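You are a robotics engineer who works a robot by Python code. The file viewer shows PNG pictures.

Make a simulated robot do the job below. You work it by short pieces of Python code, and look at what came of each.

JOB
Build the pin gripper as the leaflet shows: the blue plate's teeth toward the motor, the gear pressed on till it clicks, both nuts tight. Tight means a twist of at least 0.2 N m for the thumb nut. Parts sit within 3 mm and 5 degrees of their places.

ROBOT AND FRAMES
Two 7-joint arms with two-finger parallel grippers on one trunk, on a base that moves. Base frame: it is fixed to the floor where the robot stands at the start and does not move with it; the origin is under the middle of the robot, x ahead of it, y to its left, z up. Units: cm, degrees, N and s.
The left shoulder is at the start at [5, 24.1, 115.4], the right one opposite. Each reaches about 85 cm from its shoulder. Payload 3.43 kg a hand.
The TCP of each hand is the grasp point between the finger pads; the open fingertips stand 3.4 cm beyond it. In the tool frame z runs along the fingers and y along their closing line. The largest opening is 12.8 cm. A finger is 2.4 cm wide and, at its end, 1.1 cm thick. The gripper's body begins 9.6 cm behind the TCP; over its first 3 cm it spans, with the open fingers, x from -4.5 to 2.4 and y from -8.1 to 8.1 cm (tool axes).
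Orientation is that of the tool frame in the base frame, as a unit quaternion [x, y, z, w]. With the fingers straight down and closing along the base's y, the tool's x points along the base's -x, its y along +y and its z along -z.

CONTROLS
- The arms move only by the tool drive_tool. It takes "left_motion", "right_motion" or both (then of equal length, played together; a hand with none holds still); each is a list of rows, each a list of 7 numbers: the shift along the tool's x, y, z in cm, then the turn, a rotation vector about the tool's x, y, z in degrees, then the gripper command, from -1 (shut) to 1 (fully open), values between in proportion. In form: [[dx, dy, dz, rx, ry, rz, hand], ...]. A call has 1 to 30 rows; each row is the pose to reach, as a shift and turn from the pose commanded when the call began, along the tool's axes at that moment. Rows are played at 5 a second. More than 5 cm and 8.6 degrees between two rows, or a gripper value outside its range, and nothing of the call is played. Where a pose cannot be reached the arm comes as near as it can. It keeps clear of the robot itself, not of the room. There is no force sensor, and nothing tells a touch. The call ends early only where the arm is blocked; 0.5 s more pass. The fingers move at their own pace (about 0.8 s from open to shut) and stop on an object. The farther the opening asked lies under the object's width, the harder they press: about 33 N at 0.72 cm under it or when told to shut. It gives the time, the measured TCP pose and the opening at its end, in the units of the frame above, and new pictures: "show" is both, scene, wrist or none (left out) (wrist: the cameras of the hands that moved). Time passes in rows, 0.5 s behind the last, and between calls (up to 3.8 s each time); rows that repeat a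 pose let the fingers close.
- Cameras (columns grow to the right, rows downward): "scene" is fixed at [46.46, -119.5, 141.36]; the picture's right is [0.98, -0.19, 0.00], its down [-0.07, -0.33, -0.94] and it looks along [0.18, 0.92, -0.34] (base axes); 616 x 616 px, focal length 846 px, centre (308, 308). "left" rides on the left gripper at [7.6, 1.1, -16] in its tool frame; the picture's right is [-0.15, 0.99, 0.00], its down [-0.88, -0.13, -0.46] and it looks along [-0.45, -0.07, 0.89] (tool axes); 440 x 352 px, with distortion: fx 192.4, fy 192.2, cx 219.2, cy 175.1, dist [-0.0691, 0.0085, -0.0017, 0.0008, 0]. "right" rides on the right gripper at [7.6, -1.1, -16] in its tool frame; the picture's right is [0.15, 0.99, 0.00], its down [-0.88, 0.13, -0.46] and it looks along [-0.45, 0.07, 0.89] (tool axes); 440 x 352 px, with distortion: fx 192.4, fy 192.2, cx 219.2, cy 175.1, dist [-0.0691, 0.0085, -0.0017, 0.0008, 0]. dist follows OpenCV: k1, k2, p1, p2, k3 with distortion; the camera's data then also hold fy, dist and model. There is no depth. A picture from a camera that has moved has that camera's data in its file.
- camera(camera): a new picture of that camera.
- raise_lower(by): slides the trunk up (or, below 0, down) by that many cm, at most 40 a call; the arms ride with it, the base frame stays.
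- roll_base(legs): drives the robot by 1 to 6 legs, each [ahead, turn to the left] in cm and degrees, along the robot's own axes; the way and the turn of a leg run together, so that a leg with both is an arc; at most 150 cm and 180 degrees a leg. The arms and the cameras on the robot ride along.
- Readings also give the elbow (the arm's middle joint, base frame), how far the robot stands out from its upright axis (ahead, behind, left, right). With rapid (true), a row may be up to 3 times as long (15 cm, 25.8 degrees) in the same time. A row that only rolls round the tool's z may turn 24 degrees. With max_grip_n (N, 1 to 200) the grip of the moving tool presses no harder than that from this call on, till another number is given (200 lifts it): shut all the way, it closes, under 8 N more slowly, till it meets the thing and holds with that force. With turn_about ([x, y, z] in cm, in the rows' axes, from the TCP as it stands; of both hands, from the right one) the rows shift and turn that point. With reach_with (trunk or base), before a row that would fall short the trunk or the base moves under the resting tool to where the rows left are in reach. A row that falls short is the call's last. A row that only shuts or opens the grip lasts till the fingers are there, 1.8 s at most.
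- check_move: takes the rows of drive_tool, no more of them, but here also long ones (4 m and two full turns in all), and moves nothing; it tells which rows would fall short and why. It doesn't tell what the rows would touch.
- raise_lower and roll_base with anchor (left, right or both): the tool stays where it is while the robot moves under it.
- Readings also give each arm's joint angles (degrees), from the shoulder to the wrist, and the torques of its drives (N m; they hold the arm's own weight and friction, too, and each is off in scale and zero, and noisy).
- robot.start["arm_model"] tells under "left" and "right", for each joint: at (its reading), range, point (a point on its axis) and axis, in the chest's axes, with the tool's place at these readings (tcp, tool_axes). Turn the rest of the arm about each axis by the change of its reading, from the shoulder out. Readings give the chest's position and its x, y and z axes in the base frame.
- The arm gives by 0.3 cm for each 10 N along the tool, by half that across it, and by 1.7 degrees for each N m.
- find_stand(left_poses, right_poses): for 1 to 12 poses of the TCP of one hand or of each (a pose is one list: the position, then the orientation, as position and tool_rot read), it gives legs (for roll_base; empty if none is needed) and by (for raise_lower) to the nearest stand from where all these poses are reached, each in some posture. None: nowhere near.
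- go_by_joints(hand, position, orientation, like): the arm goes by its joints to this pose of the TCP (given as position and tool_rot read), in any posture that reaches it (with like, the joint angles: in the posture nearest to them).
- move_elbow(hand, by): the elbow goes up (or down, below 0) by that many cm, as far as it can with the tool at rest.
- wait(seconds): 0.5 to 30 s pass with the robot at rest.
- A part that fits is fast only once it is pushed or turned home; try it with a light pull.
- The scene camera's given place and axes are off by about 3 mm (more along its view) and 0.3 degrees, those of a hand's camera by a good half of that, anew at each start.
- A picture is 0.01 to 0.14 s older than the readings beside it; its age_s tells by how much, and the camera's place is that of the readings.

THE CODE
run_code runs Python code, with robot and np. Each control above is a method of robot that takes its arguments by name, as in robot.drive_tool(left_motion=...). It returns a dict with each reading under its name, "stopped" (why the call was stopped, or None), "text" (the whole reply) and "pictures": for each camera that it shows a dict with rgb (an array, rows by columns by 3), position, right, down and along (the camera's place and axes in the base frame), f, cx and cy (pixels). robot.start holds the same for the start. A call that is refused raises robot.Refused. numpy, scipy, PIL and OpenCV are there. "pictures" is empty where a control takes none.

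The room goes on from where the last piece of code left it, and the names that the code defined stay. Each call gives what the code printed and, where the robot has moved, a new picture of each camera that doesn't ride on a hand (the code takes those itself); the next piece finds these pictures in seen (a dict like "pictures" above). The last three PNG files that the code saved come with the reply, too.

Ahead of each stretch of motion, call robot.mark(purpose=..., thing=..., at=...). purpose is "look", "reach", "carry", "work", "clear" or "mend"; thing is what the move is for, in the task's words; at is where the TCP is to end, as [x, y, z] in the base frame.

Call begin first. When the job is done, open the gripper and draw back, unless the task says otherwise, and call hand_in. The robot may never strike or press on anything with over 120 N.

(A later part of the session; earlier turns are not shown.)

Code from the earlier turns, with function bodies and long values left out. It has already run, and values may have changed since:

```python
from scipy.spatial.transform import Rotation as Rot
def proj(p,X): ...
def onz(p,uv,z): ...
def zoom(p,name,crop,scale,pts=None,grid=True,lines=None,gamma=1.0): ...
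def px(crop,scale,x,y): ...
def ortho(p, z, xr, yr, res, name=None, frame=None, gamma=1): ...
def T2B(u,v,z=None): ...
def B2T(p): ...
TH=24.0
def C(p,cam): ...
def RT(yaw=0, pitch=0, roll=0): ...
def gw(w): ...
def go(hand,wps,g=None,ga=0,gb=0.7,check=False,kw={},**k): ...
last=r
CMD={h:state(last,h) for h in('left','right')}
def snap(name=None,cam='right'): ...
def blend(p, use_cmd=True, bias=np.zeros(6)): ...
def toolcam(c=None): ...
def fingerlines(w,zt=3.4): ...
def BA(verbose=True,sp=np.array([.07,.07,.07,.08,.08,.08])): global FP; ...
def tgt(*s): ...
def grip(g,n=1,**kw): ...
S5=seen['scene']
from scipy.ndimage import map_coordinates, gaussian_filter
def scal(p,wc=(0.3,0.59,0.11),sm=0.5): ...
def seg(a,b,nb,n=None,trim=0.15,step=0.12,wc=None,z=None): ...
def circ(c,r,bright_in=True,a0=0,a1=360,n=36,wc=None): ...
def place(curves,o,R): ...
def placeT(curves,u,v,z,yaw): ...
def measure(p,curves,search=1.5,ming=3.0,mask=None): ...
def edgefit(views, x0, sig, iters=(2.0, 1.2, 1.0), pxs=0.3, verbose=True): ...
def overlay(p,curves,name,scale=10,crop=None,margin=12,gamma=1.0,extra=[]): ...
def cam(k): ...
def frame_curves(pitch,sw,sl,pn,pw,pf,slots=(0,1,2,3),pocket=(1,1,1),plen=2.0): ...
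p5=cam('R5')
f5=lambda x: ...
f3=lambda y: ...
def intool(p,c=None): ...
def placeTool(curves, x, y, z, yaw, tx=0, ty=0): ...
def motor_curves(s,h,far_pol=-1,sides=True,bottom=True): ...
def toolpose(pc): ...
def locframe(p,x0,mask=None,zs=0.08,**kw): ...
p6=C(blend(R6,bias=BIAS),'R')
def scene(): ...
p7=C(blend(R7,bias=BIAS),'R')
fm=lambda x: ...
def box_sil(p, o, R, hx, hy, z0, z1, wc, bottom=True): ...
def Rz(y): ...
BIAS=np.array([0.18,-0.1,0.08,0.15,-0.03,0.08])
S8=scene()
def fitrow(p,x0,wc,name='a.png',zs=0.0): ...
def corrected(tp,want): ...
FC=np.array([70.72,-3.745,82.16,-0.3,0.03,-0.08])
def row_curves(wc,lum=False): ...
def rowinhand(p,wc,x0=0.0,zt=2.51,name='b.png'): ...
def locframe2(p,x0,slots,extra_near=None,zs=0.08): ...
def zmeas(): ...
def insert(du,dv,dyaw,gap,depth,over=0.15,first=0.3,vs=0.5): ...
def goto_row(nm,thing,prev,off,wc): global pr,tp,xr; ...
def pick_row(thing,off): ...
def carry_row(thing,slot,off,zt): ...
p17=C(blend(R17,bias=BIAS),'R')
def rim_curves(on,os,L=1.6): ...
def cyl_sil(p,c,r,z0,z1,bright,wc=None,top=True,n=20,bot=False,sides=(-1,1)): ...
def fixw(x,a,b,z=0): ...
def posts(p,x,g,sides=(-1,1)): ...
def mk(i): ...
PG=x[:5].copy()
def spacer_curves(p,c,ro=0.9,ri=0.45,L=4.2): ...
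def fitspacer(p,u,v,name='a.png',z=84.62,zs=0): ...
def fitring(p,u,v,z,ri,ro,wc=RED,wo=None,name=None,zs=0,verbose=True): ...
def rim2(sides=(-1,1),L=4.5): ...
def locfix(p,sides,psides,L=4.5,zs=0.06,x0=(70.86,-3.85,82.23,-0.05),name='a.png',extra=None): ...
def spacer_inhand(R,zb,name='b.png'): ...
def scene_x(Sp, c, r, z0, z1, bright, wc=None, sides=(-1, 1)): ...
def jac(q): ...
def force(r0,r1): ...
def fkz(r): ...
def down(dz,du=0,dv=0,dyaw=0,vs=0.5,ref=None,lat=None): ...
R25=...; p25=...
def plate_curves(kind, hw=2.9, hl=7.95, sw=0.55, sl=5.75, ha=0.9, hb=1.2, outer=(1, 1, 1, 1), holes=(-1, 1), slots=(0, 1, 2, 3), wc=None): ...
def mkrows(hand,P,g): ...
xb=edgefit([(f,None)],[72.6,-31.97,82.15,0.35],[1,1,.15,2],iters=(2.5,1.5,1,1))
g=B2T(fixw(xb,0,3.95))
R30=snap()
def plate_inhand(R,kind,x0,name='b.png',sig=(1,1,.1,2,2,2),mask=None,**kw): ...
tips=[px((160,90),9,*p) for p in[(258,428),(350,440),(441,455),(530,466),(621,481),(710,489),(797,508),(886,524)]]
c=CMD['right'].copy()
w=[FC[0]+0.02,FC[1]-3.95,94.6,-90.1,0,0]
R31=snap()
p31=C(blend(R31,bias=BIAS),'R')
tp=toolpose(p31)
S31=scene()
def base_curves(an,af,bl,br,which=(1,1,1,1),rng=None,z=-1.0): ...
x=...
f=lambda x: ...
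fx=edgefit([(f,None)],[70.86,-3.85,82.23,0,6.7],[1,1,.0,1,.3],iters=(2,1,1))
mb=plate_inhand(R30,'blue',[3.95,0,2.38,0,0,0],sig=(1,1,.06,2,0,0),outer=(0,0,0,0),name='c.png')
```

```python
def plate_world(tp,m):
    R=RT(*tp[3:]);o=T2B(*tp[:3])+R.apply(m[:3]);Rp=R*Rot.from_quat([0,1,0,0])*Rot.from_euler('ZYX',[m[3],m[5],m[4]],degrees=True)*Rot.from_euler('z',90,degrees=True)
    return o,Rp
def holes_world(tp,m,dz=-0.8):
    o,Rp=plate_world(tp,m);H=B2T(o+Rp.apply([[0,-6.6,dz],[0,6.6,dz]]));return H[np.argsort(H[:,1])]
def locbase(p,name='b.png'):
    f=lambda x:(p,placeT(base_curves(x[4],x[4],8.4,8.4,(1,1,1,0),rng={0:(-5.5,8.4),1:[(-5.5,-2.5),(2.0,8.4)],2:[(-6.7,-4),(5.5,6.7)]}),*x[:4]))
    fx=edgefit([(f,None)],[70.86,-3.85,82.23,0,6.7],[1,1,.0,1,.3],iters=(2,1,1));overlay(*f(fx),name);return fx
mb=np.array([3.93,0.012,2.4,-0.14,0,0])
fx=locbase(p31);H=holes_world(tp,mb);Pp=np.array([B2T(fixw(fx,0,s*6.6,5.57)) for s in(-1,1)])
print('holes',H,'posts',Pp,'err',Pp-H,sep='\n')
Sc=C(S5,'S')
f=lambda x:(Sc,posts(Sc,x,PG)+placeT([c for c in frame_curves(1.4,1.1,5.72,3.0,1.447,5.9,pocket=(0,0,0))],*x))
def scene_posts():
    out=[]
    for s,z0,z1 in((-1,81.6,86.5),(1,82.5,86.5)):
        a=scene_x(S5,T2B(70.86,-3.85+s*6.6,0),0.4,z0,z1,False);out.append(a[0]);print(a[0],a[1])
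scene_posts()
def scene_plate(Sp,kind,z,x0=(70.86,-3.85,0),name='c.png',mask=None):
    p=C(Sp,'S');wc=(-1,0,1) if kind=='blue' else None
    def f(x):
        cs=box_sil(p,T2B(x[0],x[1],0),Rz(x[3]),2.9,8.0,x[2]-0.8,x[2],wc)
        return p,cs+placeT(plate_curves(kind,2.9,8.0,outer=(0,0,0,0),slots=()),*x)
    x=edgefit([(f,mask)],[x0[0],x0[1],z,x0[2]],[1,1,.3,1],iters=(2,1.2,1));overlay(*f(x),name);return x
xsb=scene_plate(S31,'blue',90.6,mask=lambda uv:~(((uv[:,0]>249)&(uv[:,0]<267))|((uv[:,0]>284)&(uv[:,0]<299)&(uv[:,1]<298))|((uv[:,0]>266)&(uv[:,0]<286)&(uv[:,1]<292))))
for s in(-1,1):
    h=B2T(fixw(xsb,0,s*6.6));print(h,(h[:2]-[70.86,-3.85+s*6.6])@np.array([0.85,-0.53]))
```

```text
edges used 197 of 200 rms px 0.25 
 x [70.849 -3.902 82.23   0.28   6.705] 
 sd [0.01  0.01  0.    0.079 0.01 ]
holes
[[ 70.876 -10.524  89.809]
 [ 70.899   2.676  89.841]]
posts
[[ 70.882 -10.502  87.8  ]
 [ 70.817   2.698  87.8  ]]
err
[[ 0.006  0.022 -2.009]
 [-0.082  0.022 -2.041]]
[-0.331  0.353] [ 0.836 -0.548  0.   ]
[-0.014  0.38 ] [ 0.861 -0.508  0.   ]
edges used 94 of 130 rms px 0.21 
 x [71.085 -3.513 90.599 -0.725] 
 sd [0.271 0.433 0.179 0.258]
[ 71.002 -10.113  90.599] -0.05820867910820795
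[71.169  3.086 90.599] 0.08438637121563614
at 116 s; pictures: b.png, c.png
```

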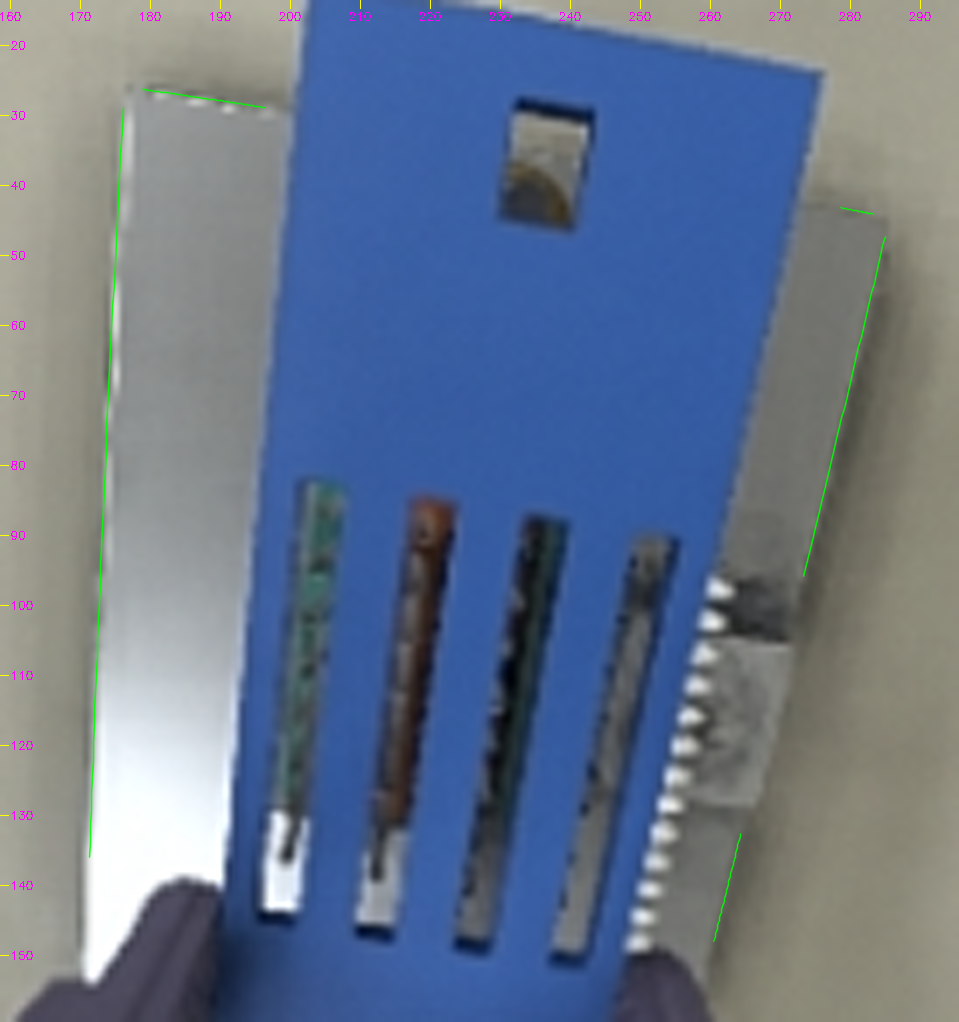

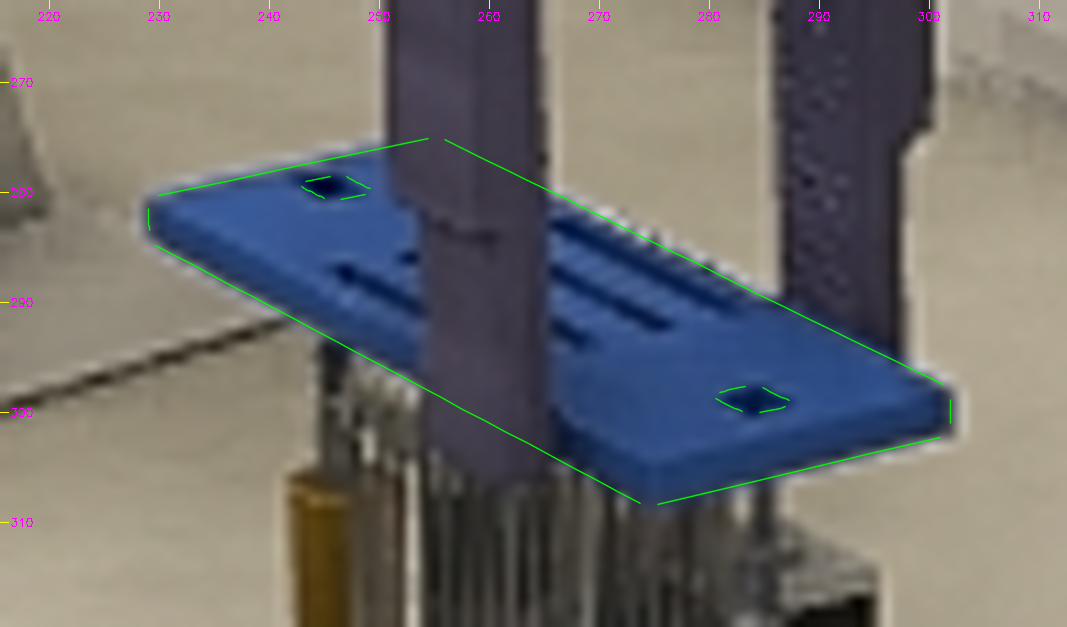

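```python
rh=last
F,lag=down(1.68,-0.02,0.02,0.25,vs=0.35,lat=0.6)
R32=snap();p32=C(blend(R32,bias=BIAS),'R');tp=toolpose(p32);print(tp)
fx=locbase(p32);H=holes_world(tp,mb);Pp=np.array([B2T(fixw(fx,0,s*6.6,5.57)) for s in(-1,1)])
print('holes',H,'posts',Pp,'err',Pp-H,sep='\n')
zoom(R32,'a.png',(215,15,260,60),20,lines=[proj(p32,circ(T2B(*Pp[1]),0.4)['P'])]);zoom(R32,'c.png',(180,70,280,200),8)
```

```text
t 118.0 stopped None | right [ 70.77  -7.94  91.29 -89.76   0.12   0.19] meas-cmd [ 0.08 -0.26  0.07  0.09  0.12  0.19] w 5.7
   q [94.5, 11.0, -95.7, 93.2, -86.1, 84.8, -5.2] tq [13.52, -0.15, 6.71, -0.84, -0.08, -0.16, 0.0] chest [30.96, 1.3, 115.25]
   force [-0.5 -0.1  0.7] lag 0.04
[ 70.834  -7.804  91.311 -89.742   0.079   0.16 ]
edges used 158 of 200 rms px 0.23 
 x [70.868 -3.888 82.23   0.004  6.702] 
 sd [0.01  0.015 0.    0.106 0.01 ]
holes
[[ 70.851 -10.469  88.107]
 [ 70.824   2.731  88.126]]
posts
[[ 70.868 -10.488  87.8  ]
 [ 70.867   2.712  87.8  ]]
err
[[ 0.017 -0.018 -0.307]
 [ 0.043 -0.018 -0.326]]
at 118 s; pictures: scene, b.png, a.png, c.png
```

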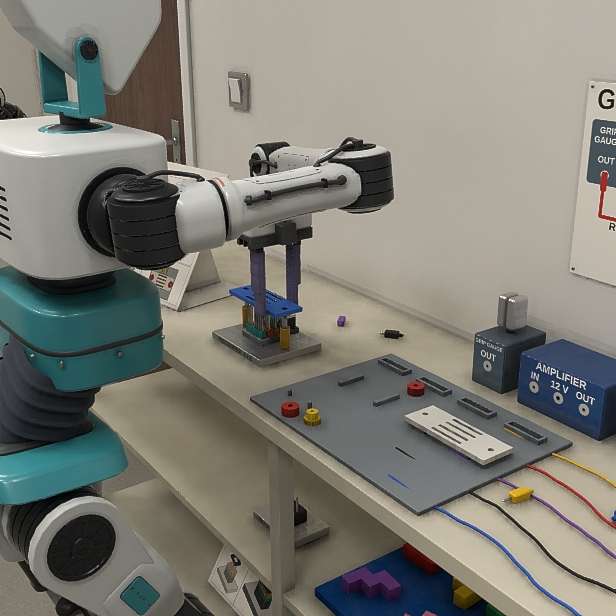

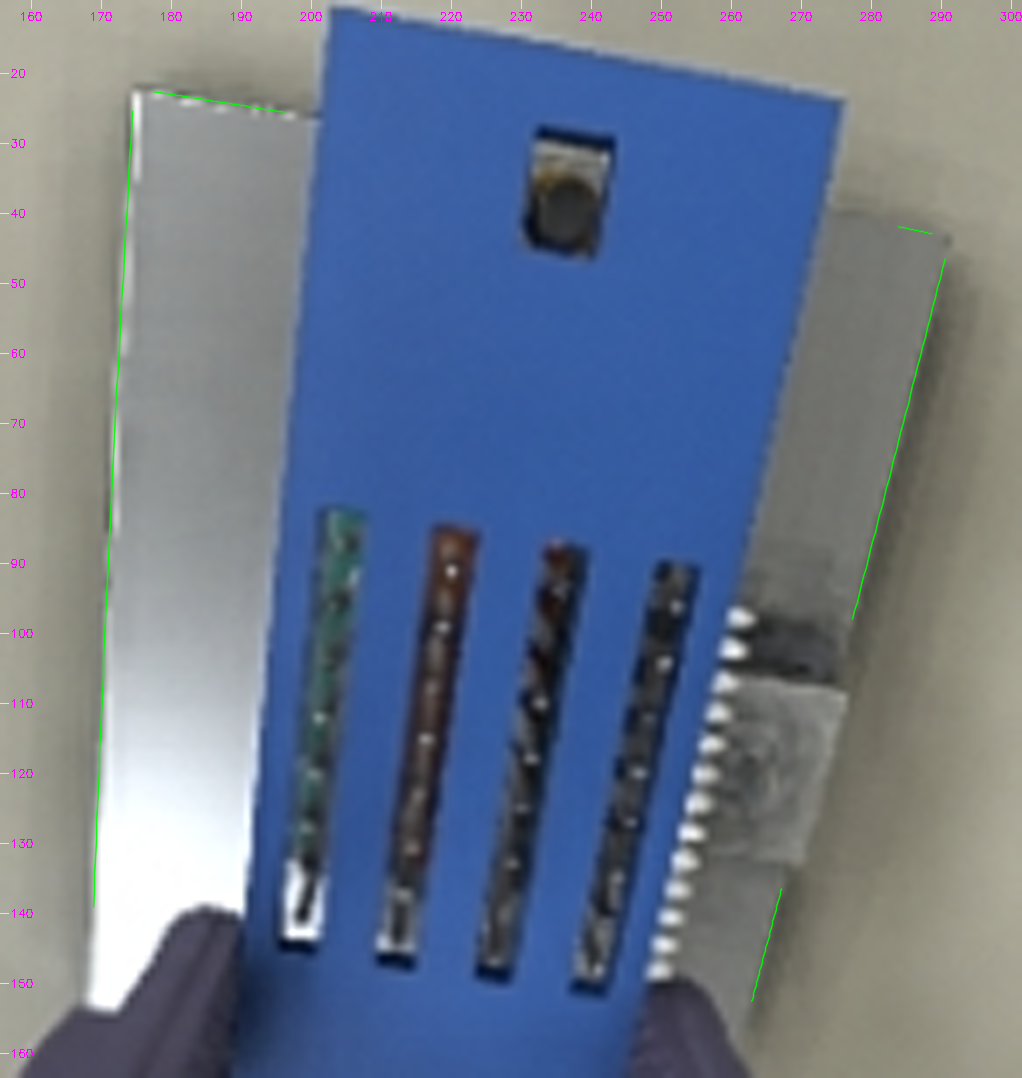

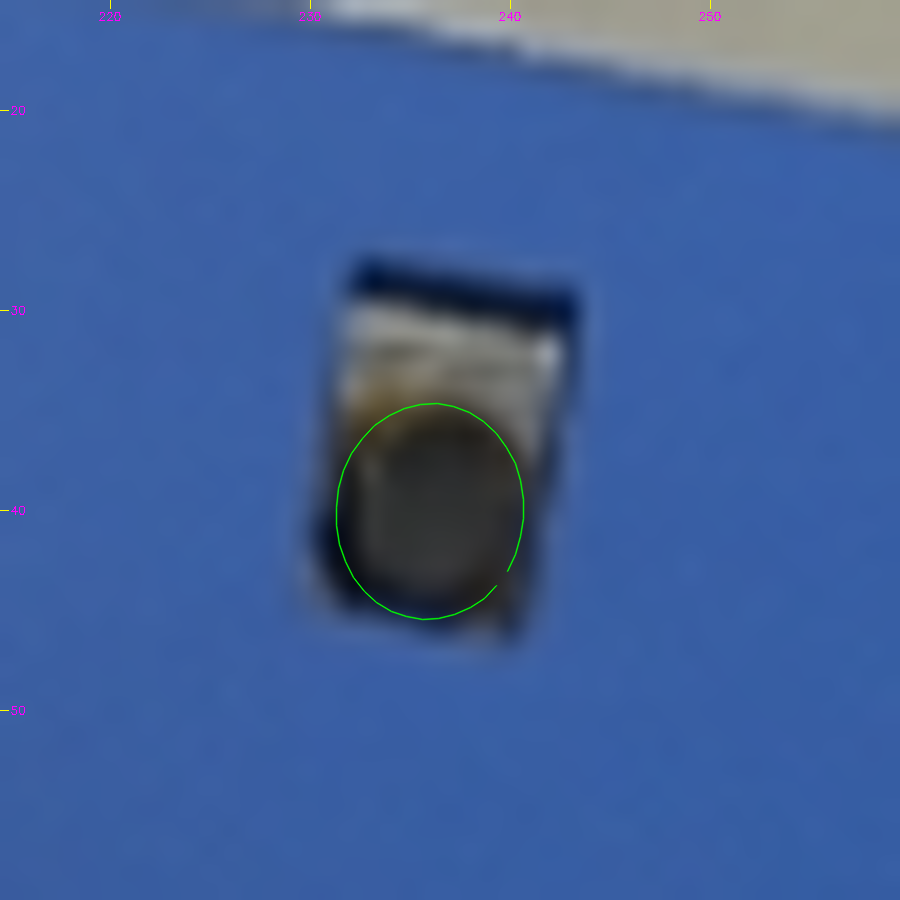

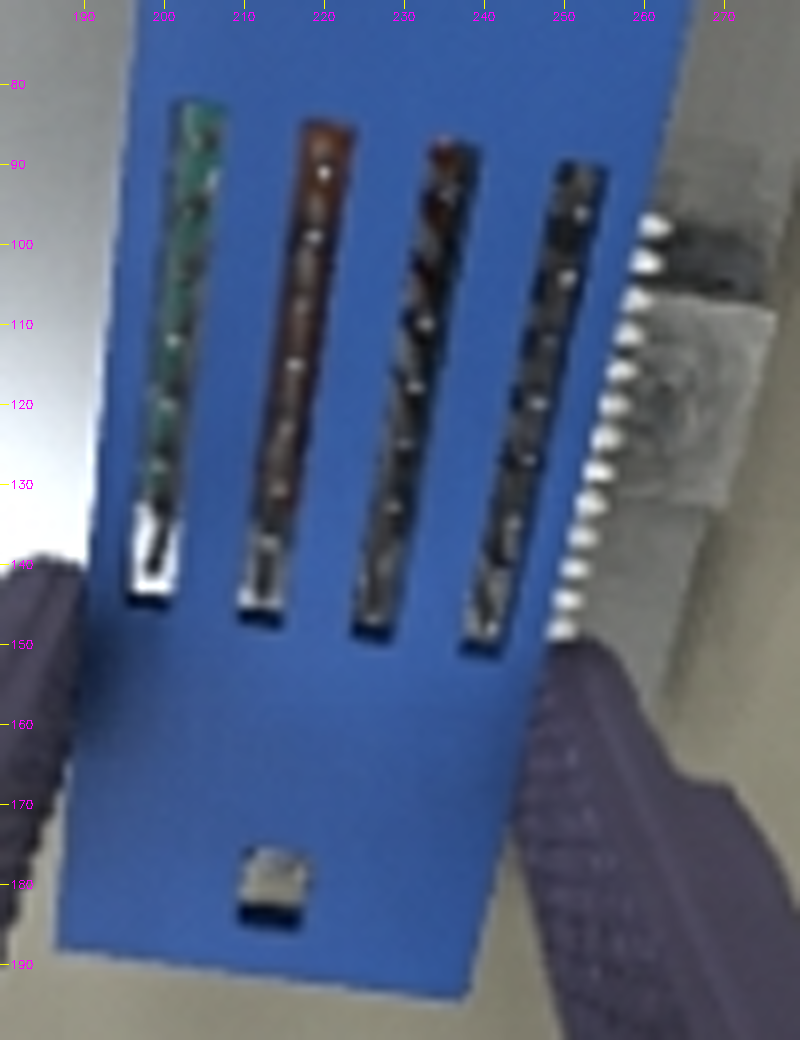

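```python
F,lag=down(0.67,0.028,-0.015,-0.13,vs=0.25,lat=0.15,ref=rh)
R33=snap();print(plate_inhand(R33,'blue',mb,sig=(1,1,0,2,0,2),outer=(0,0,1,1),slots=(),holes=(-1,1),wc=(-1,0,1),name='a.png'))
```

```text
t 119.2 stopped None | right [ 70.86  -7.69  90.77 -89.76  -0.03   0.16] meas-cmd [ 0.14  0.    0.22  0.22 -0.03  0.16] w 5.7
   q [95.1, 10.7, -97.2, 93.0, -85.4, 83.5, -5.4] tq [14.39, 0.59, 7.19, -0.67, 0.09, 0.04, -0.01] chest [31.09, 1.26, 115.08]
   force [-1.2 -0.9  3.1] lag 0.05
edges used 96 of 96 rms px 0.10 
 x [ 3.922  0.     2.4   -0.138  0.     0.18 ] 
 sd [0.014 0.011 0.    0.089 0.    0.298]
[ 3.922  0.     2.4   -0.138  0.     0.18 ]
at 119 s; pictures: scene, a.png
```

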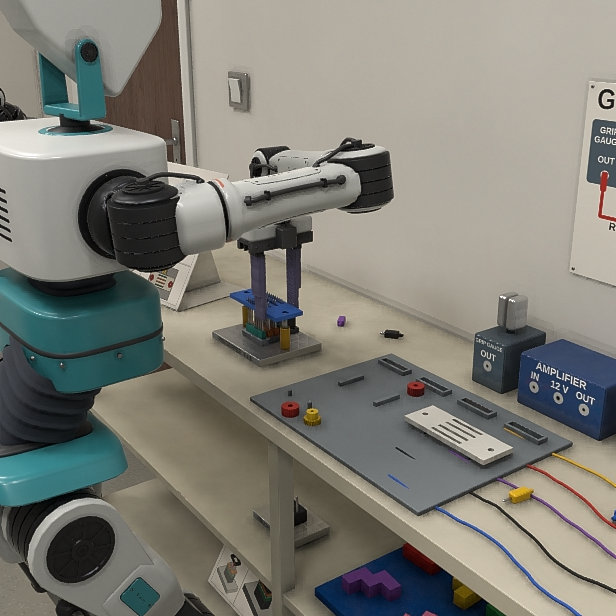

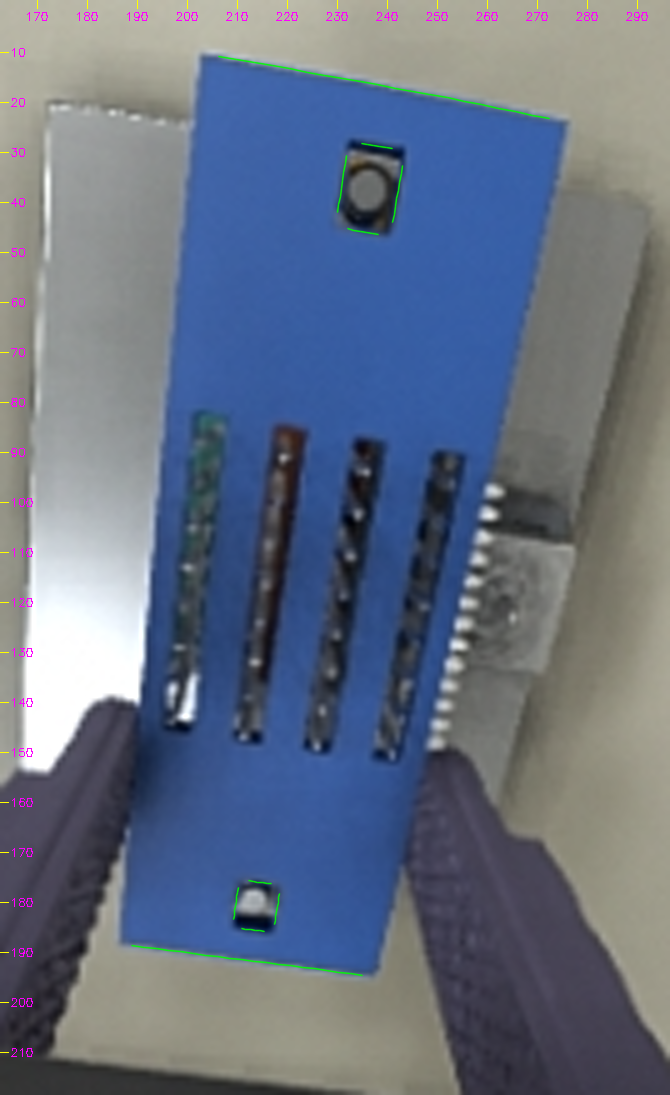

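```python
F,lag=down(2.12,vs=0.6,ref=rh)
R34=snap();p34=C(blend(R34,bias=BIAS),'R');tp=toolpose(p34);print(tp)
m=plate_inhand(R34,'blue',mb,sig=(1,1,0,2,0,2),outer=(0,0,1,1),slots=(),holes=(),wc=(-1,0,1),name='a.png');print(holes_world(tp,mb))
zoom(R34,'b.png',(235,90,300,155),14);zoom(scene(),'c.png',(210,260,330,370),9)
```

```text
t 120.4 stopped None | right [ 70.9   -7.88  88.75 -89.76   0.12   0.19] meas-cmd [ 0.18 -0.18  0.32  0.22  0.12  0.19] w 5.7
   q [93.1, 10.6, -98.7, 92.8, -87.5, 81.7, -5.3] tq [13.62, 0.74, 6.71, -0.01, -0.11, -0.16, -0.02] chest [31.1, 1.24, 115.1]
   force [-0.6 -0.2  0.9] lag 0.02
[ 70.936  -7.84   88.643 -89.807   0.041   0.172]
edges used 40 of 40 rms px 0.15 
 x [ 3.925  0.012  2.4   -0.122  0.     0.081] 
 sd [0.02  1.    0.    0.295 0.    0.405]
[[ 70.95  -10.508  85.441]
 [ 70.938   2.692  85.45 ]]
at 120 s; pictures: scene, a.png, b.png, c.png
```

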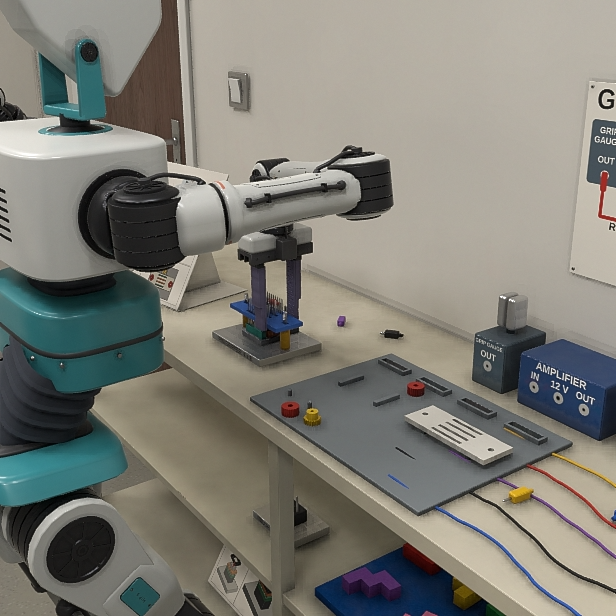

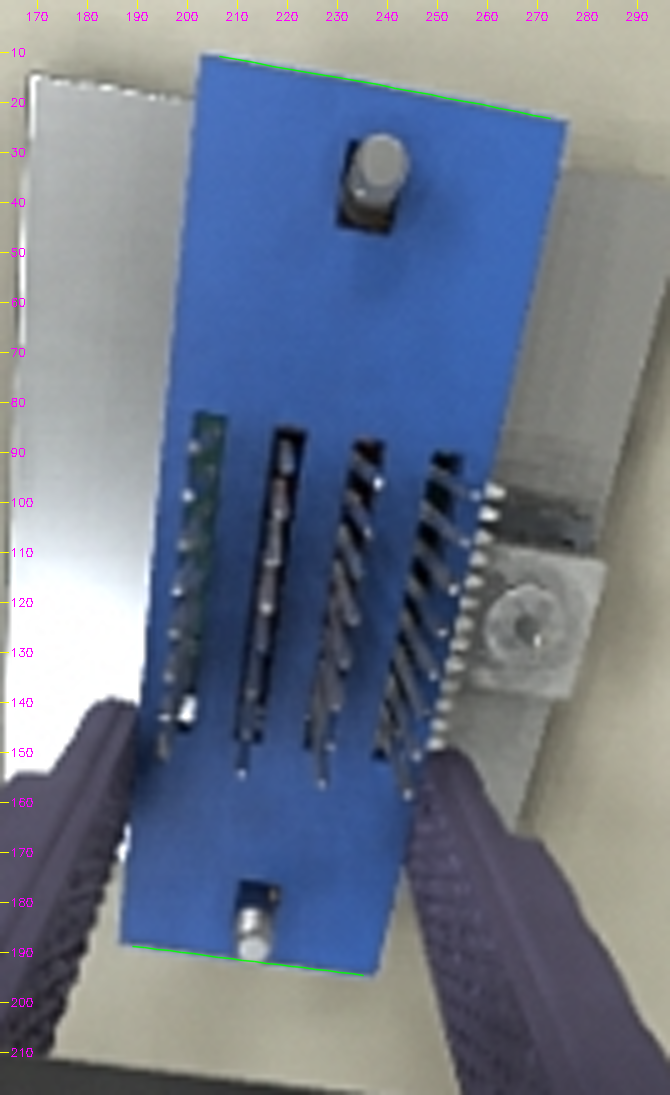

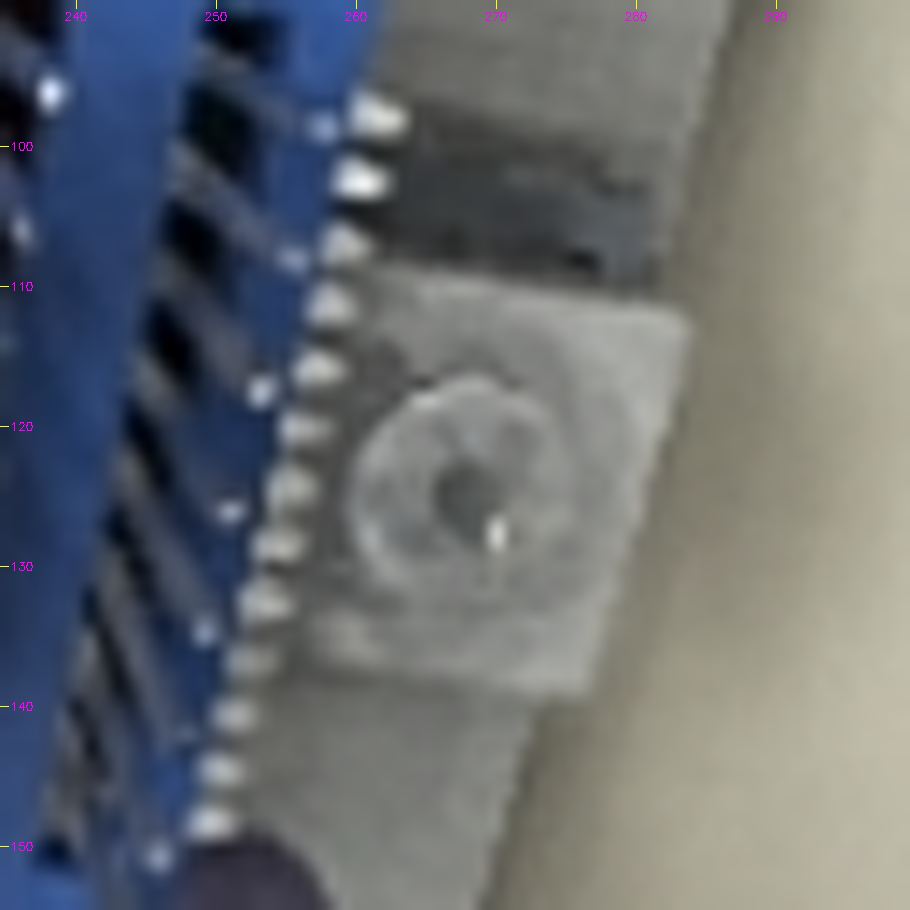

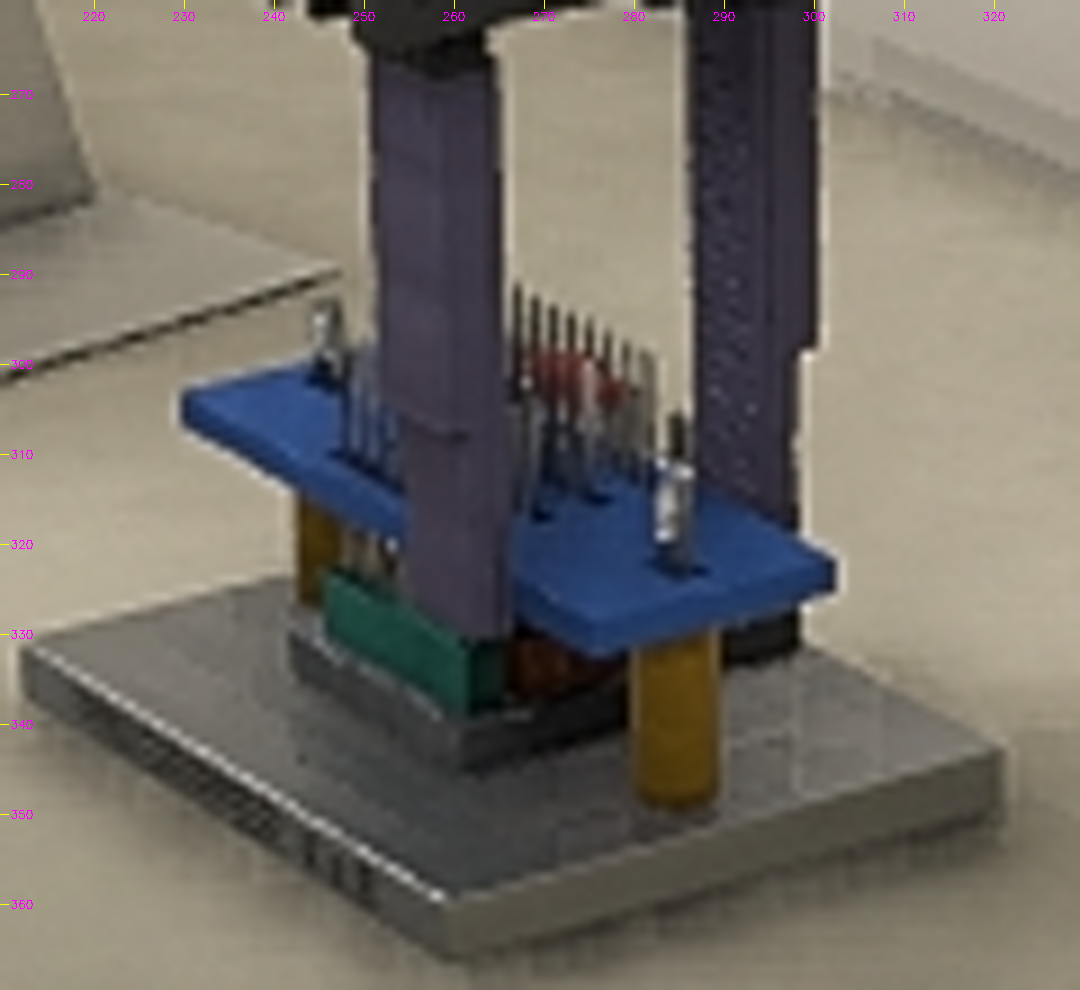

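```python
r0=last
F,lag=down(0.15,vs=0.2,ref=r0)
S34=scene()
zoom(S34,'a.png',(295,400,330,435),28,lines=[proj(C(S34,'S'),circ(T2B(59.29,-35.11,z),r)['P']) for z,r in((82.5,0.85),(81.3,1.18),(80.45,1.18))])
zoom(R25,'b.png',(160,105,215,160),18)
zoom(S8,'c.png',(270,298,300,328),30,lines=[proj(C(S8,'S'),circ(T2B(75.31,-3.85,z),r)['P']) for z,r in((86.5,0.25),(85.0,0.8))]+[proj(C(S8,'S'),[T2B(75.31+a,-3.85+b,84.8) for a,b in((-1.4,-1.4),(1.4,-1.4),(1.4,1.4),(-1.4,1.4),(-1.4,-1.4))])])
```

```text
t 120.9 stopped None | right [ 70.91  -7.85  88.72 -89.76  -0.1    0.06] meas-cmd [ 0.19 -0.15  0.44  0.22 -0.1   0.06] w 5.7
   q [93.1, 10.3, -98.7, 92.4, -87.4, 81.9, -5.4] tq [13.57, -0.63, 6.01, -0.82, -0.22, -0.46, -0.04] chest [31.07, 1.21, 115.11]
   force [ 0.8  1.3 -2.8] lag 0.16
at 121 s; pictures: scene, a.png, b.png, c.png
```

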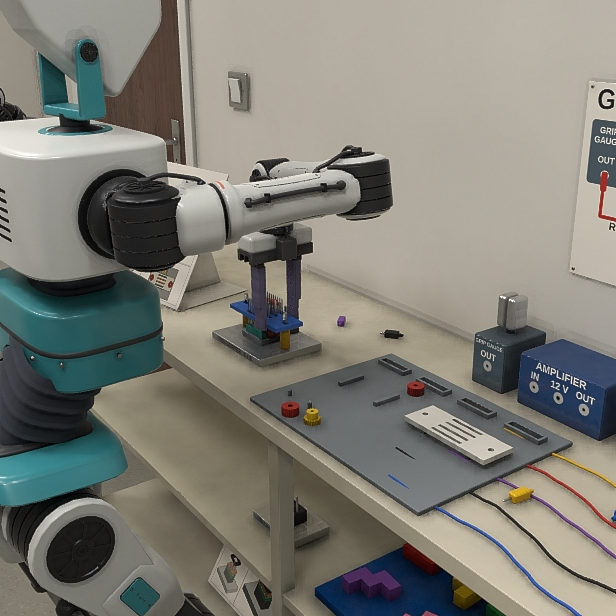

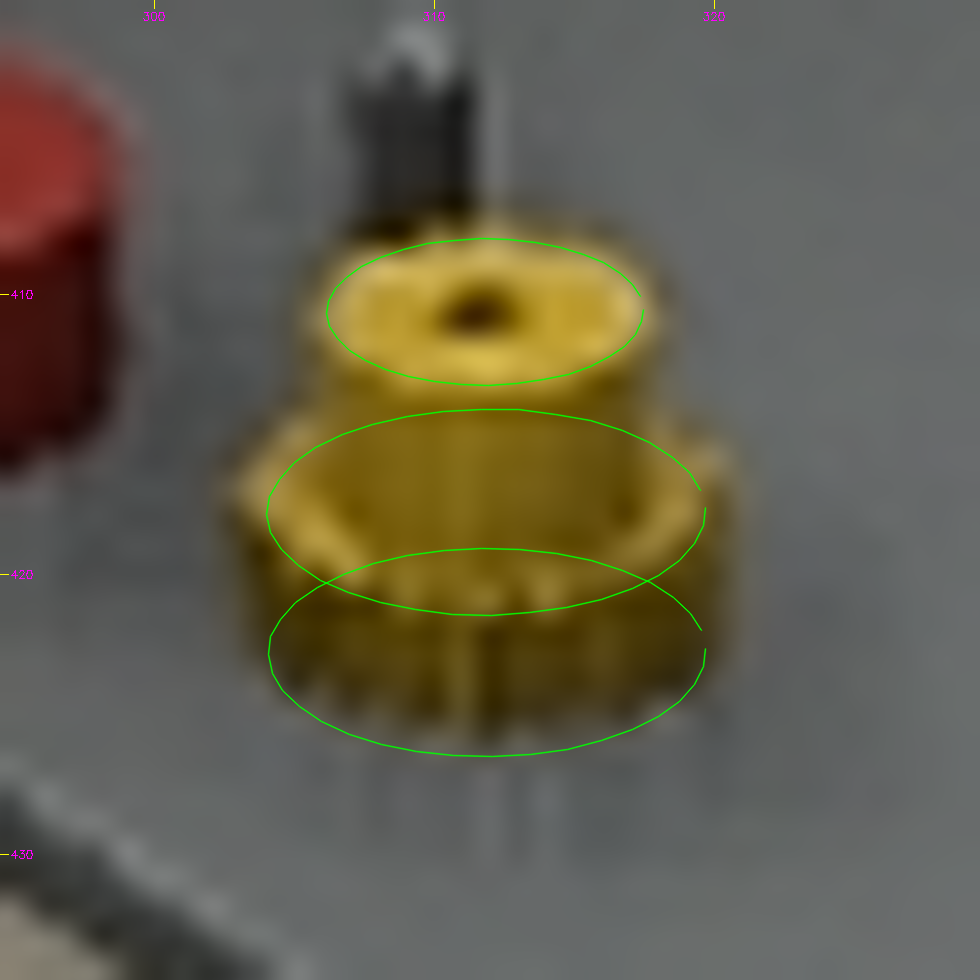

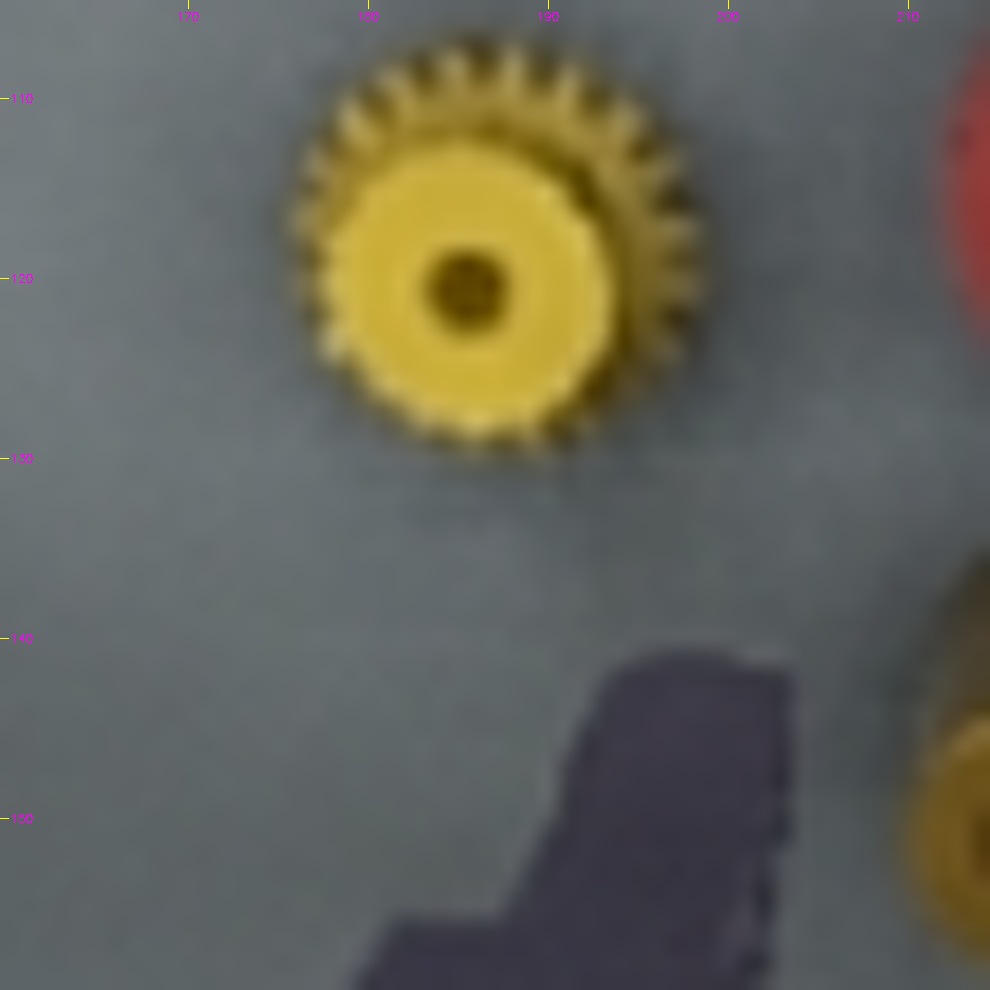

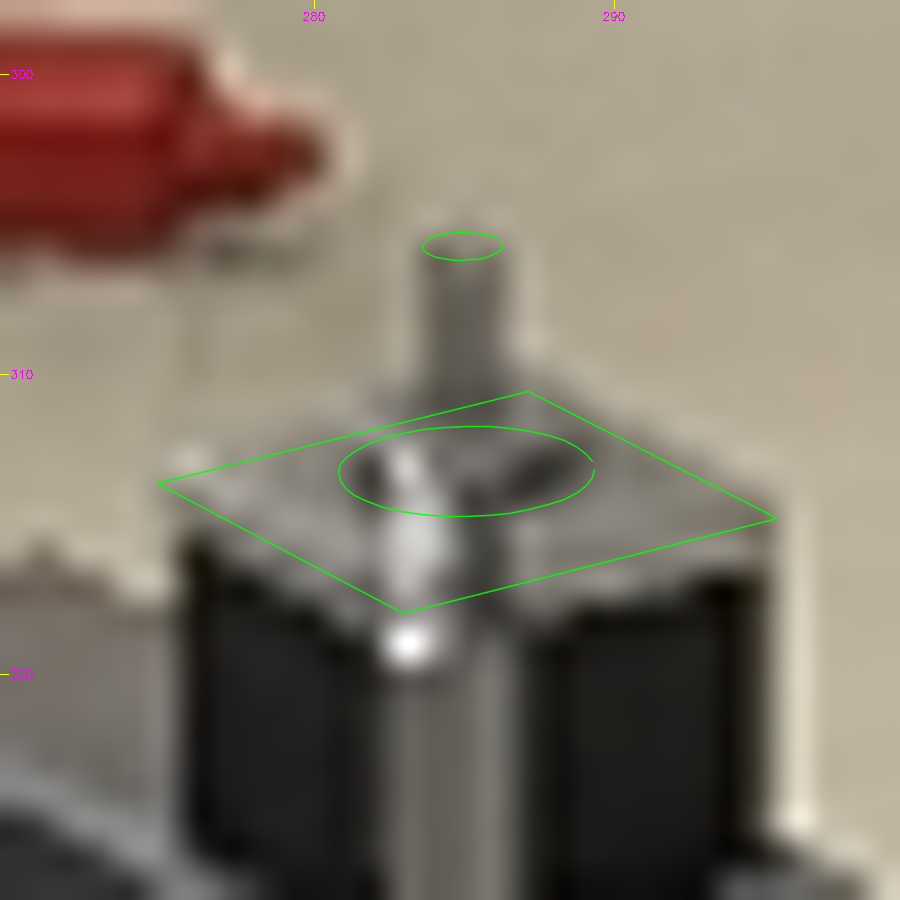

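```python
p4=cam('R4')
def gearphase(p,u,v,zt=81.32,r=1.2,show=None):
    a=np.radians(np.arange(0,360,1.0));P=np.array([T2B(u+r*np.cos(t),v+r*np.sin(t),zt) for t in a]);uv=proj(p,P)
    I=map_coordinates(scal(p,(0.5,0.5,0),0.01),[uv[:,1],uv[:,0]],order=3)
    I=I-gaussian_filter(I,12,mode='wrap')
    out=[]
    for N in range(16,25):
        z=(I*np.exp(-1j*N*a)).mean();out.append((abs(z),N,np.degrees(-np.angle(z))/N%(360/N)))
    print([(round(x[0],1),x[1],round(x[2],1)) for x in sorted(out)[::-1][:3]])
for p in(p4,p25,cam('R3')):
    g=fitring(p,59.3,-35.11,82.5,0.27,0.9,verbose=False);print(g);gearphase(p,g[0],g[1])
ortho(p4,81.32,(57.5,61.1),(-36.9,-33.3),0.005,'a.png',frame=((0,0),TH))
ortho(p34,86.23,(72.5,77.5),(-7,-0.8),0.007,'b.png',frame=((0,0),TH))
```

```text
[ 59.31  -35.13   82.5     0.261   0.89 ]
[(np.float64(12.8), 20, np.float64(17.1)), (np.float64(3.4), 19, np.float64(10.7)), (np.float64(2.3), 18, np.float64(1.2))]
[ 59.33  -35.128  82.5     0.247   0.892]
[(np.float64(8.5), 20, np.float64(16.7)), (np.float64(4.2), 19, np.float64(9.2)), (np.float64(1.8), 18, np.float64(0.2))]
[ 59.298 -35.112  82.5     0.227   0.894]
[(np.float64(10.5), 20, np.float64(16.8)), (np.float64(1.8), 21, np.float64(9.5)), (np.float64(1.8), 17, np.float64(18.0))]
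at 121 s; pictures: a.png, b.png
```

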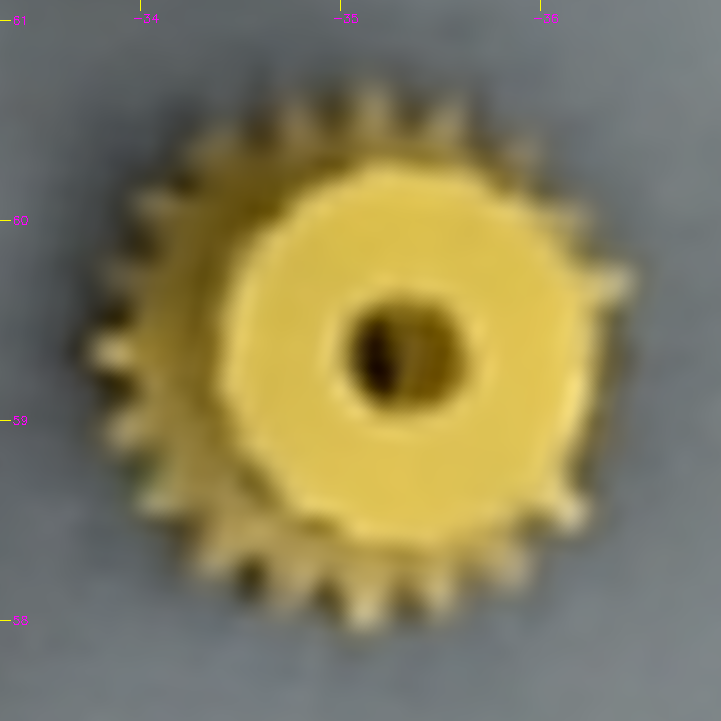

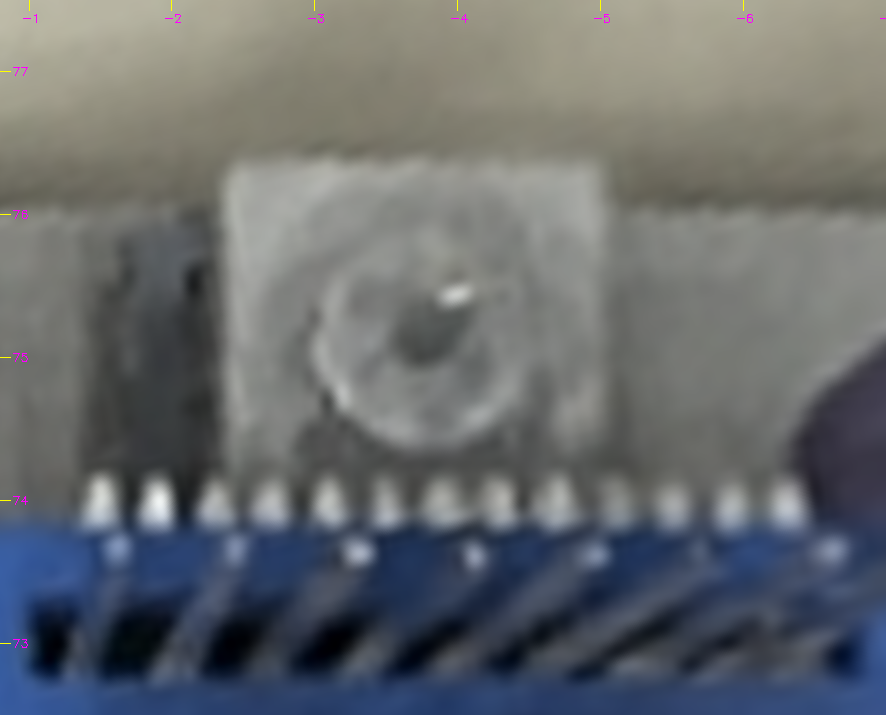

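```python
c=CMD['right'].copy()
robot.mark(purpose='clear',thing='blue plate',at=list(T2B(c[0],c[1],94)))
grip(gw(6.9),quiet=True)
GY=-46.1; offv=0.25*np.array([np.cos(np.radians(GY)),np.sin(np.radians(GY))])
g=np.array([59.31,-35.12])+offv
robot.mark(purpose='reach',thing='gear',at=list(T2B(g[0],g[1],84.85)))
r=go('right',[(c[0],c[1],94.4),tgt(g[0],g[1],94.4,GY,0,0),tgt(g[0],g[1],87.2,GY,0,0)],g=gw(3.2),ga=0.35,gb=0.75,rad=[1.5,5])
R35=snap();p35=C(blend(R35,bias=BIAS),'R');tp=toolpose(p35);print(tp)
xg=fitring(p35,59.31,-35.12,82.5,0.26,0.89,name='a.png');gearphase(p35,xg[0],xg[1])
zoom(scene(),'c.png',(210,260,330,370),9)
```

```text
t 124.9 stopped None | right [ 59.45 -35.37  87.36 -46.01  -0.11   0.02] meas-cmd [ 0.15 -0.17  0.24  0.24 -0.14  0.1 ] w 3.22
   q [88.1, 70.9, -99.2, 139.9, -99.0, 83.5, -61.3] tq [6.93, 0.63, 4.76, 0.81, -0.11, -0.14, -0.03] chest [31.02, 1.26, 115.4]
[ 59.498 -35.329  87.293 -45.996  -0.08   -0.009]
edges used 55 of 60 rms px 0.17 
 x [ 59.299 -35.189  82.5     0.235   0.89 ] 
 sd [0.016 0.016 0.    0.017 0.015]
[(np.float64(4.0), 19, np.float64(9.9)), (np.float64(3.5), 20, np.float64(16.7)), (np.float64(1.8), 18, np.float64(2.4))]
at 125 s; pictures: scene, a.png, c.png
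```

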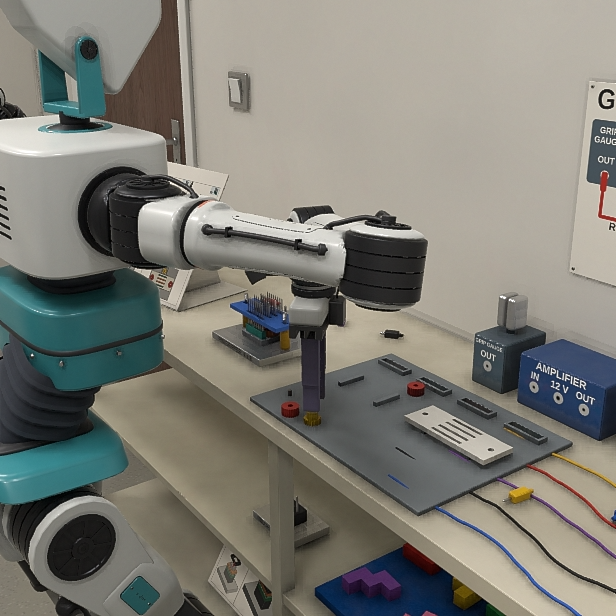

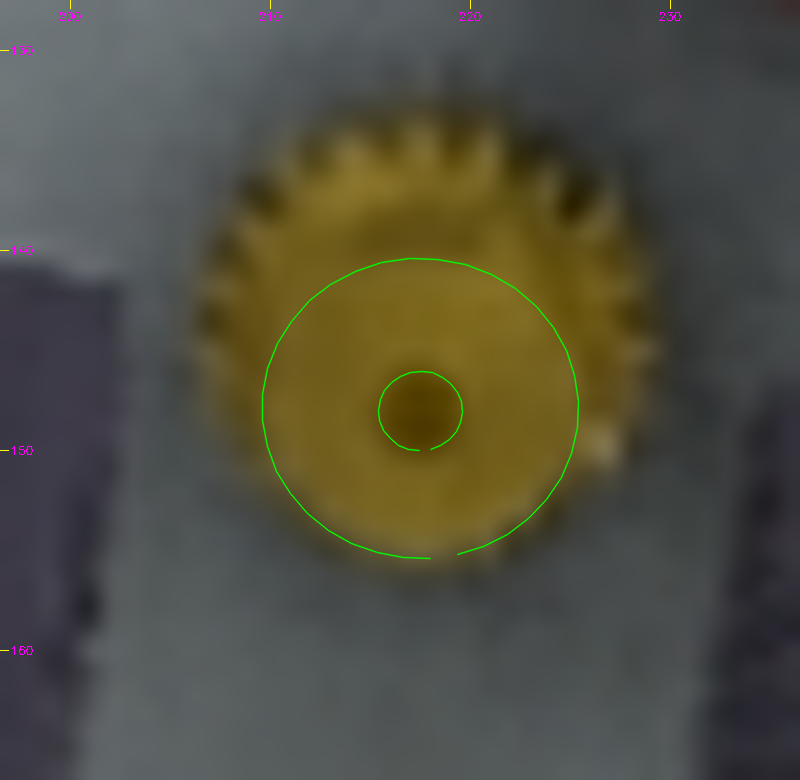

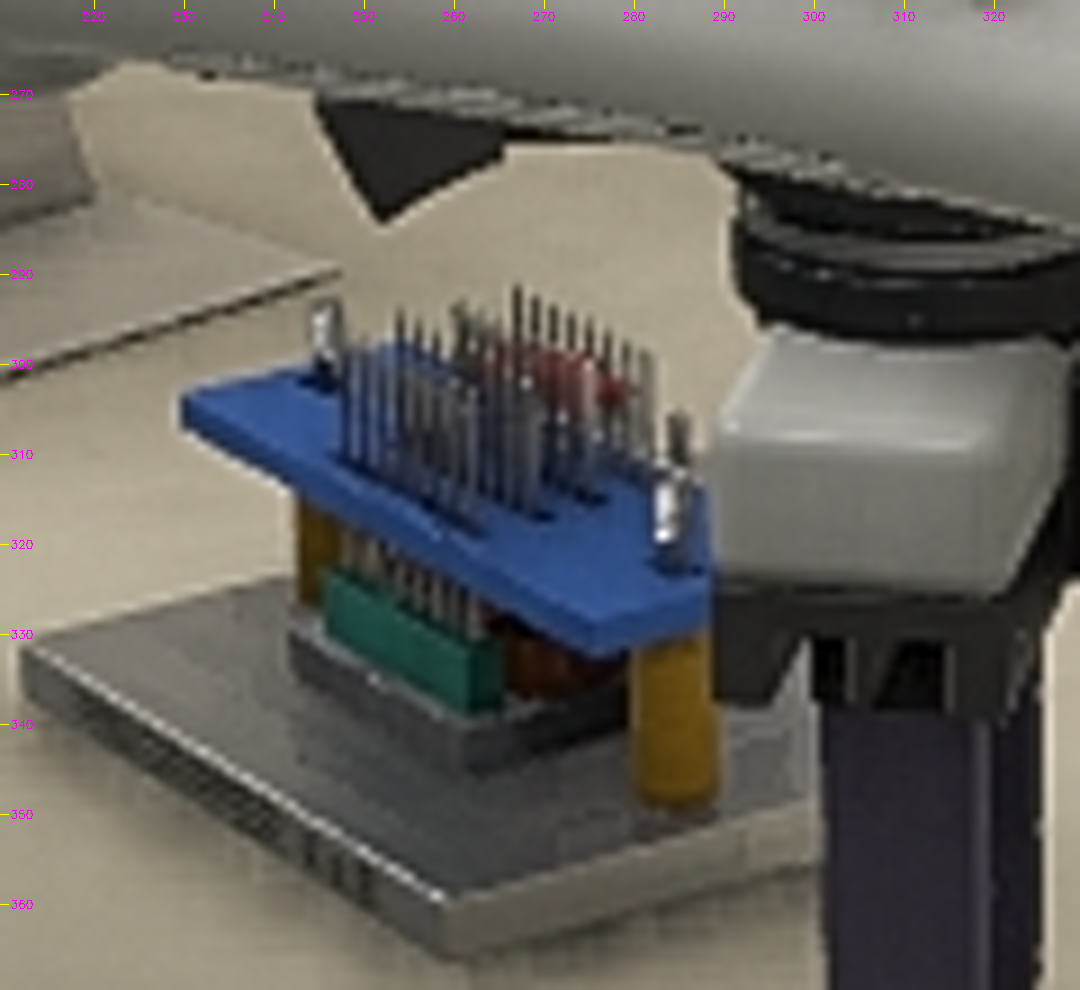

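```python
g=xg[:2]+offv
go('right',[corrected(tp,[g[0],g[1],84.88,GY,0,0])],g=gw(2.7),vs=1.0,ramp=1.5,kw=dict(quiet=True))
grip(-1)
assert 1.55<last['right_gripper_width']<1.95
R36=snap();tp=toolpose(C(blend(R36,bias=BIAS),'R'));print(tp)
ztg=tp[2]-82.5; zbg=tp[2]-80.45
c=CMD['right'].copy()
robot.mark(purpose='carry',thing='gear',at=list(T2B(75.56,-3.85,89.8)))
w=[FC[0]+4.45+0.25,FC[1],96.0,-0.15,FC[4],FC[5]]
go('right',[(c[0],c[1],96.0),w],rad=7)
R37=snap();p37=C(blend(R37,bias=BIAS),'R');tp=toolpose(p37);print(tp)
zoom(R37,'a.png',(130,50,310,190),7);zoom(R37,'b.png',(195,115,245,175),18);zoom(R36,'c.png',(195,125,245,175),18)
```

```text
t 127.1 stopped None | right [ 59.49 -35.46  84.89 -46.49   0.09  -0.13] meas-cmd [ 0.21 -0.22  0.18 -0.13 -0.02 -0.06] w 2.2
   q [87.1, 70.2, -103.8, 138.8, -103.2, 80.0, -60.5] tq [7.23, 0.13, 4.6, 0.91, -0.02, -0.05, -0.01] chest [31.02, 1.4, 115.2]
Traceback (most recent call last):
  File "code74", line 5, in <module>
    assert 1.55<last['right_gripper_width']<1.95
           ^^^^^^^^^^^^^^^^^^^^^^^^^^^^^^^^^^^^^
AssertionError
at 127 s; pictures: scene
```

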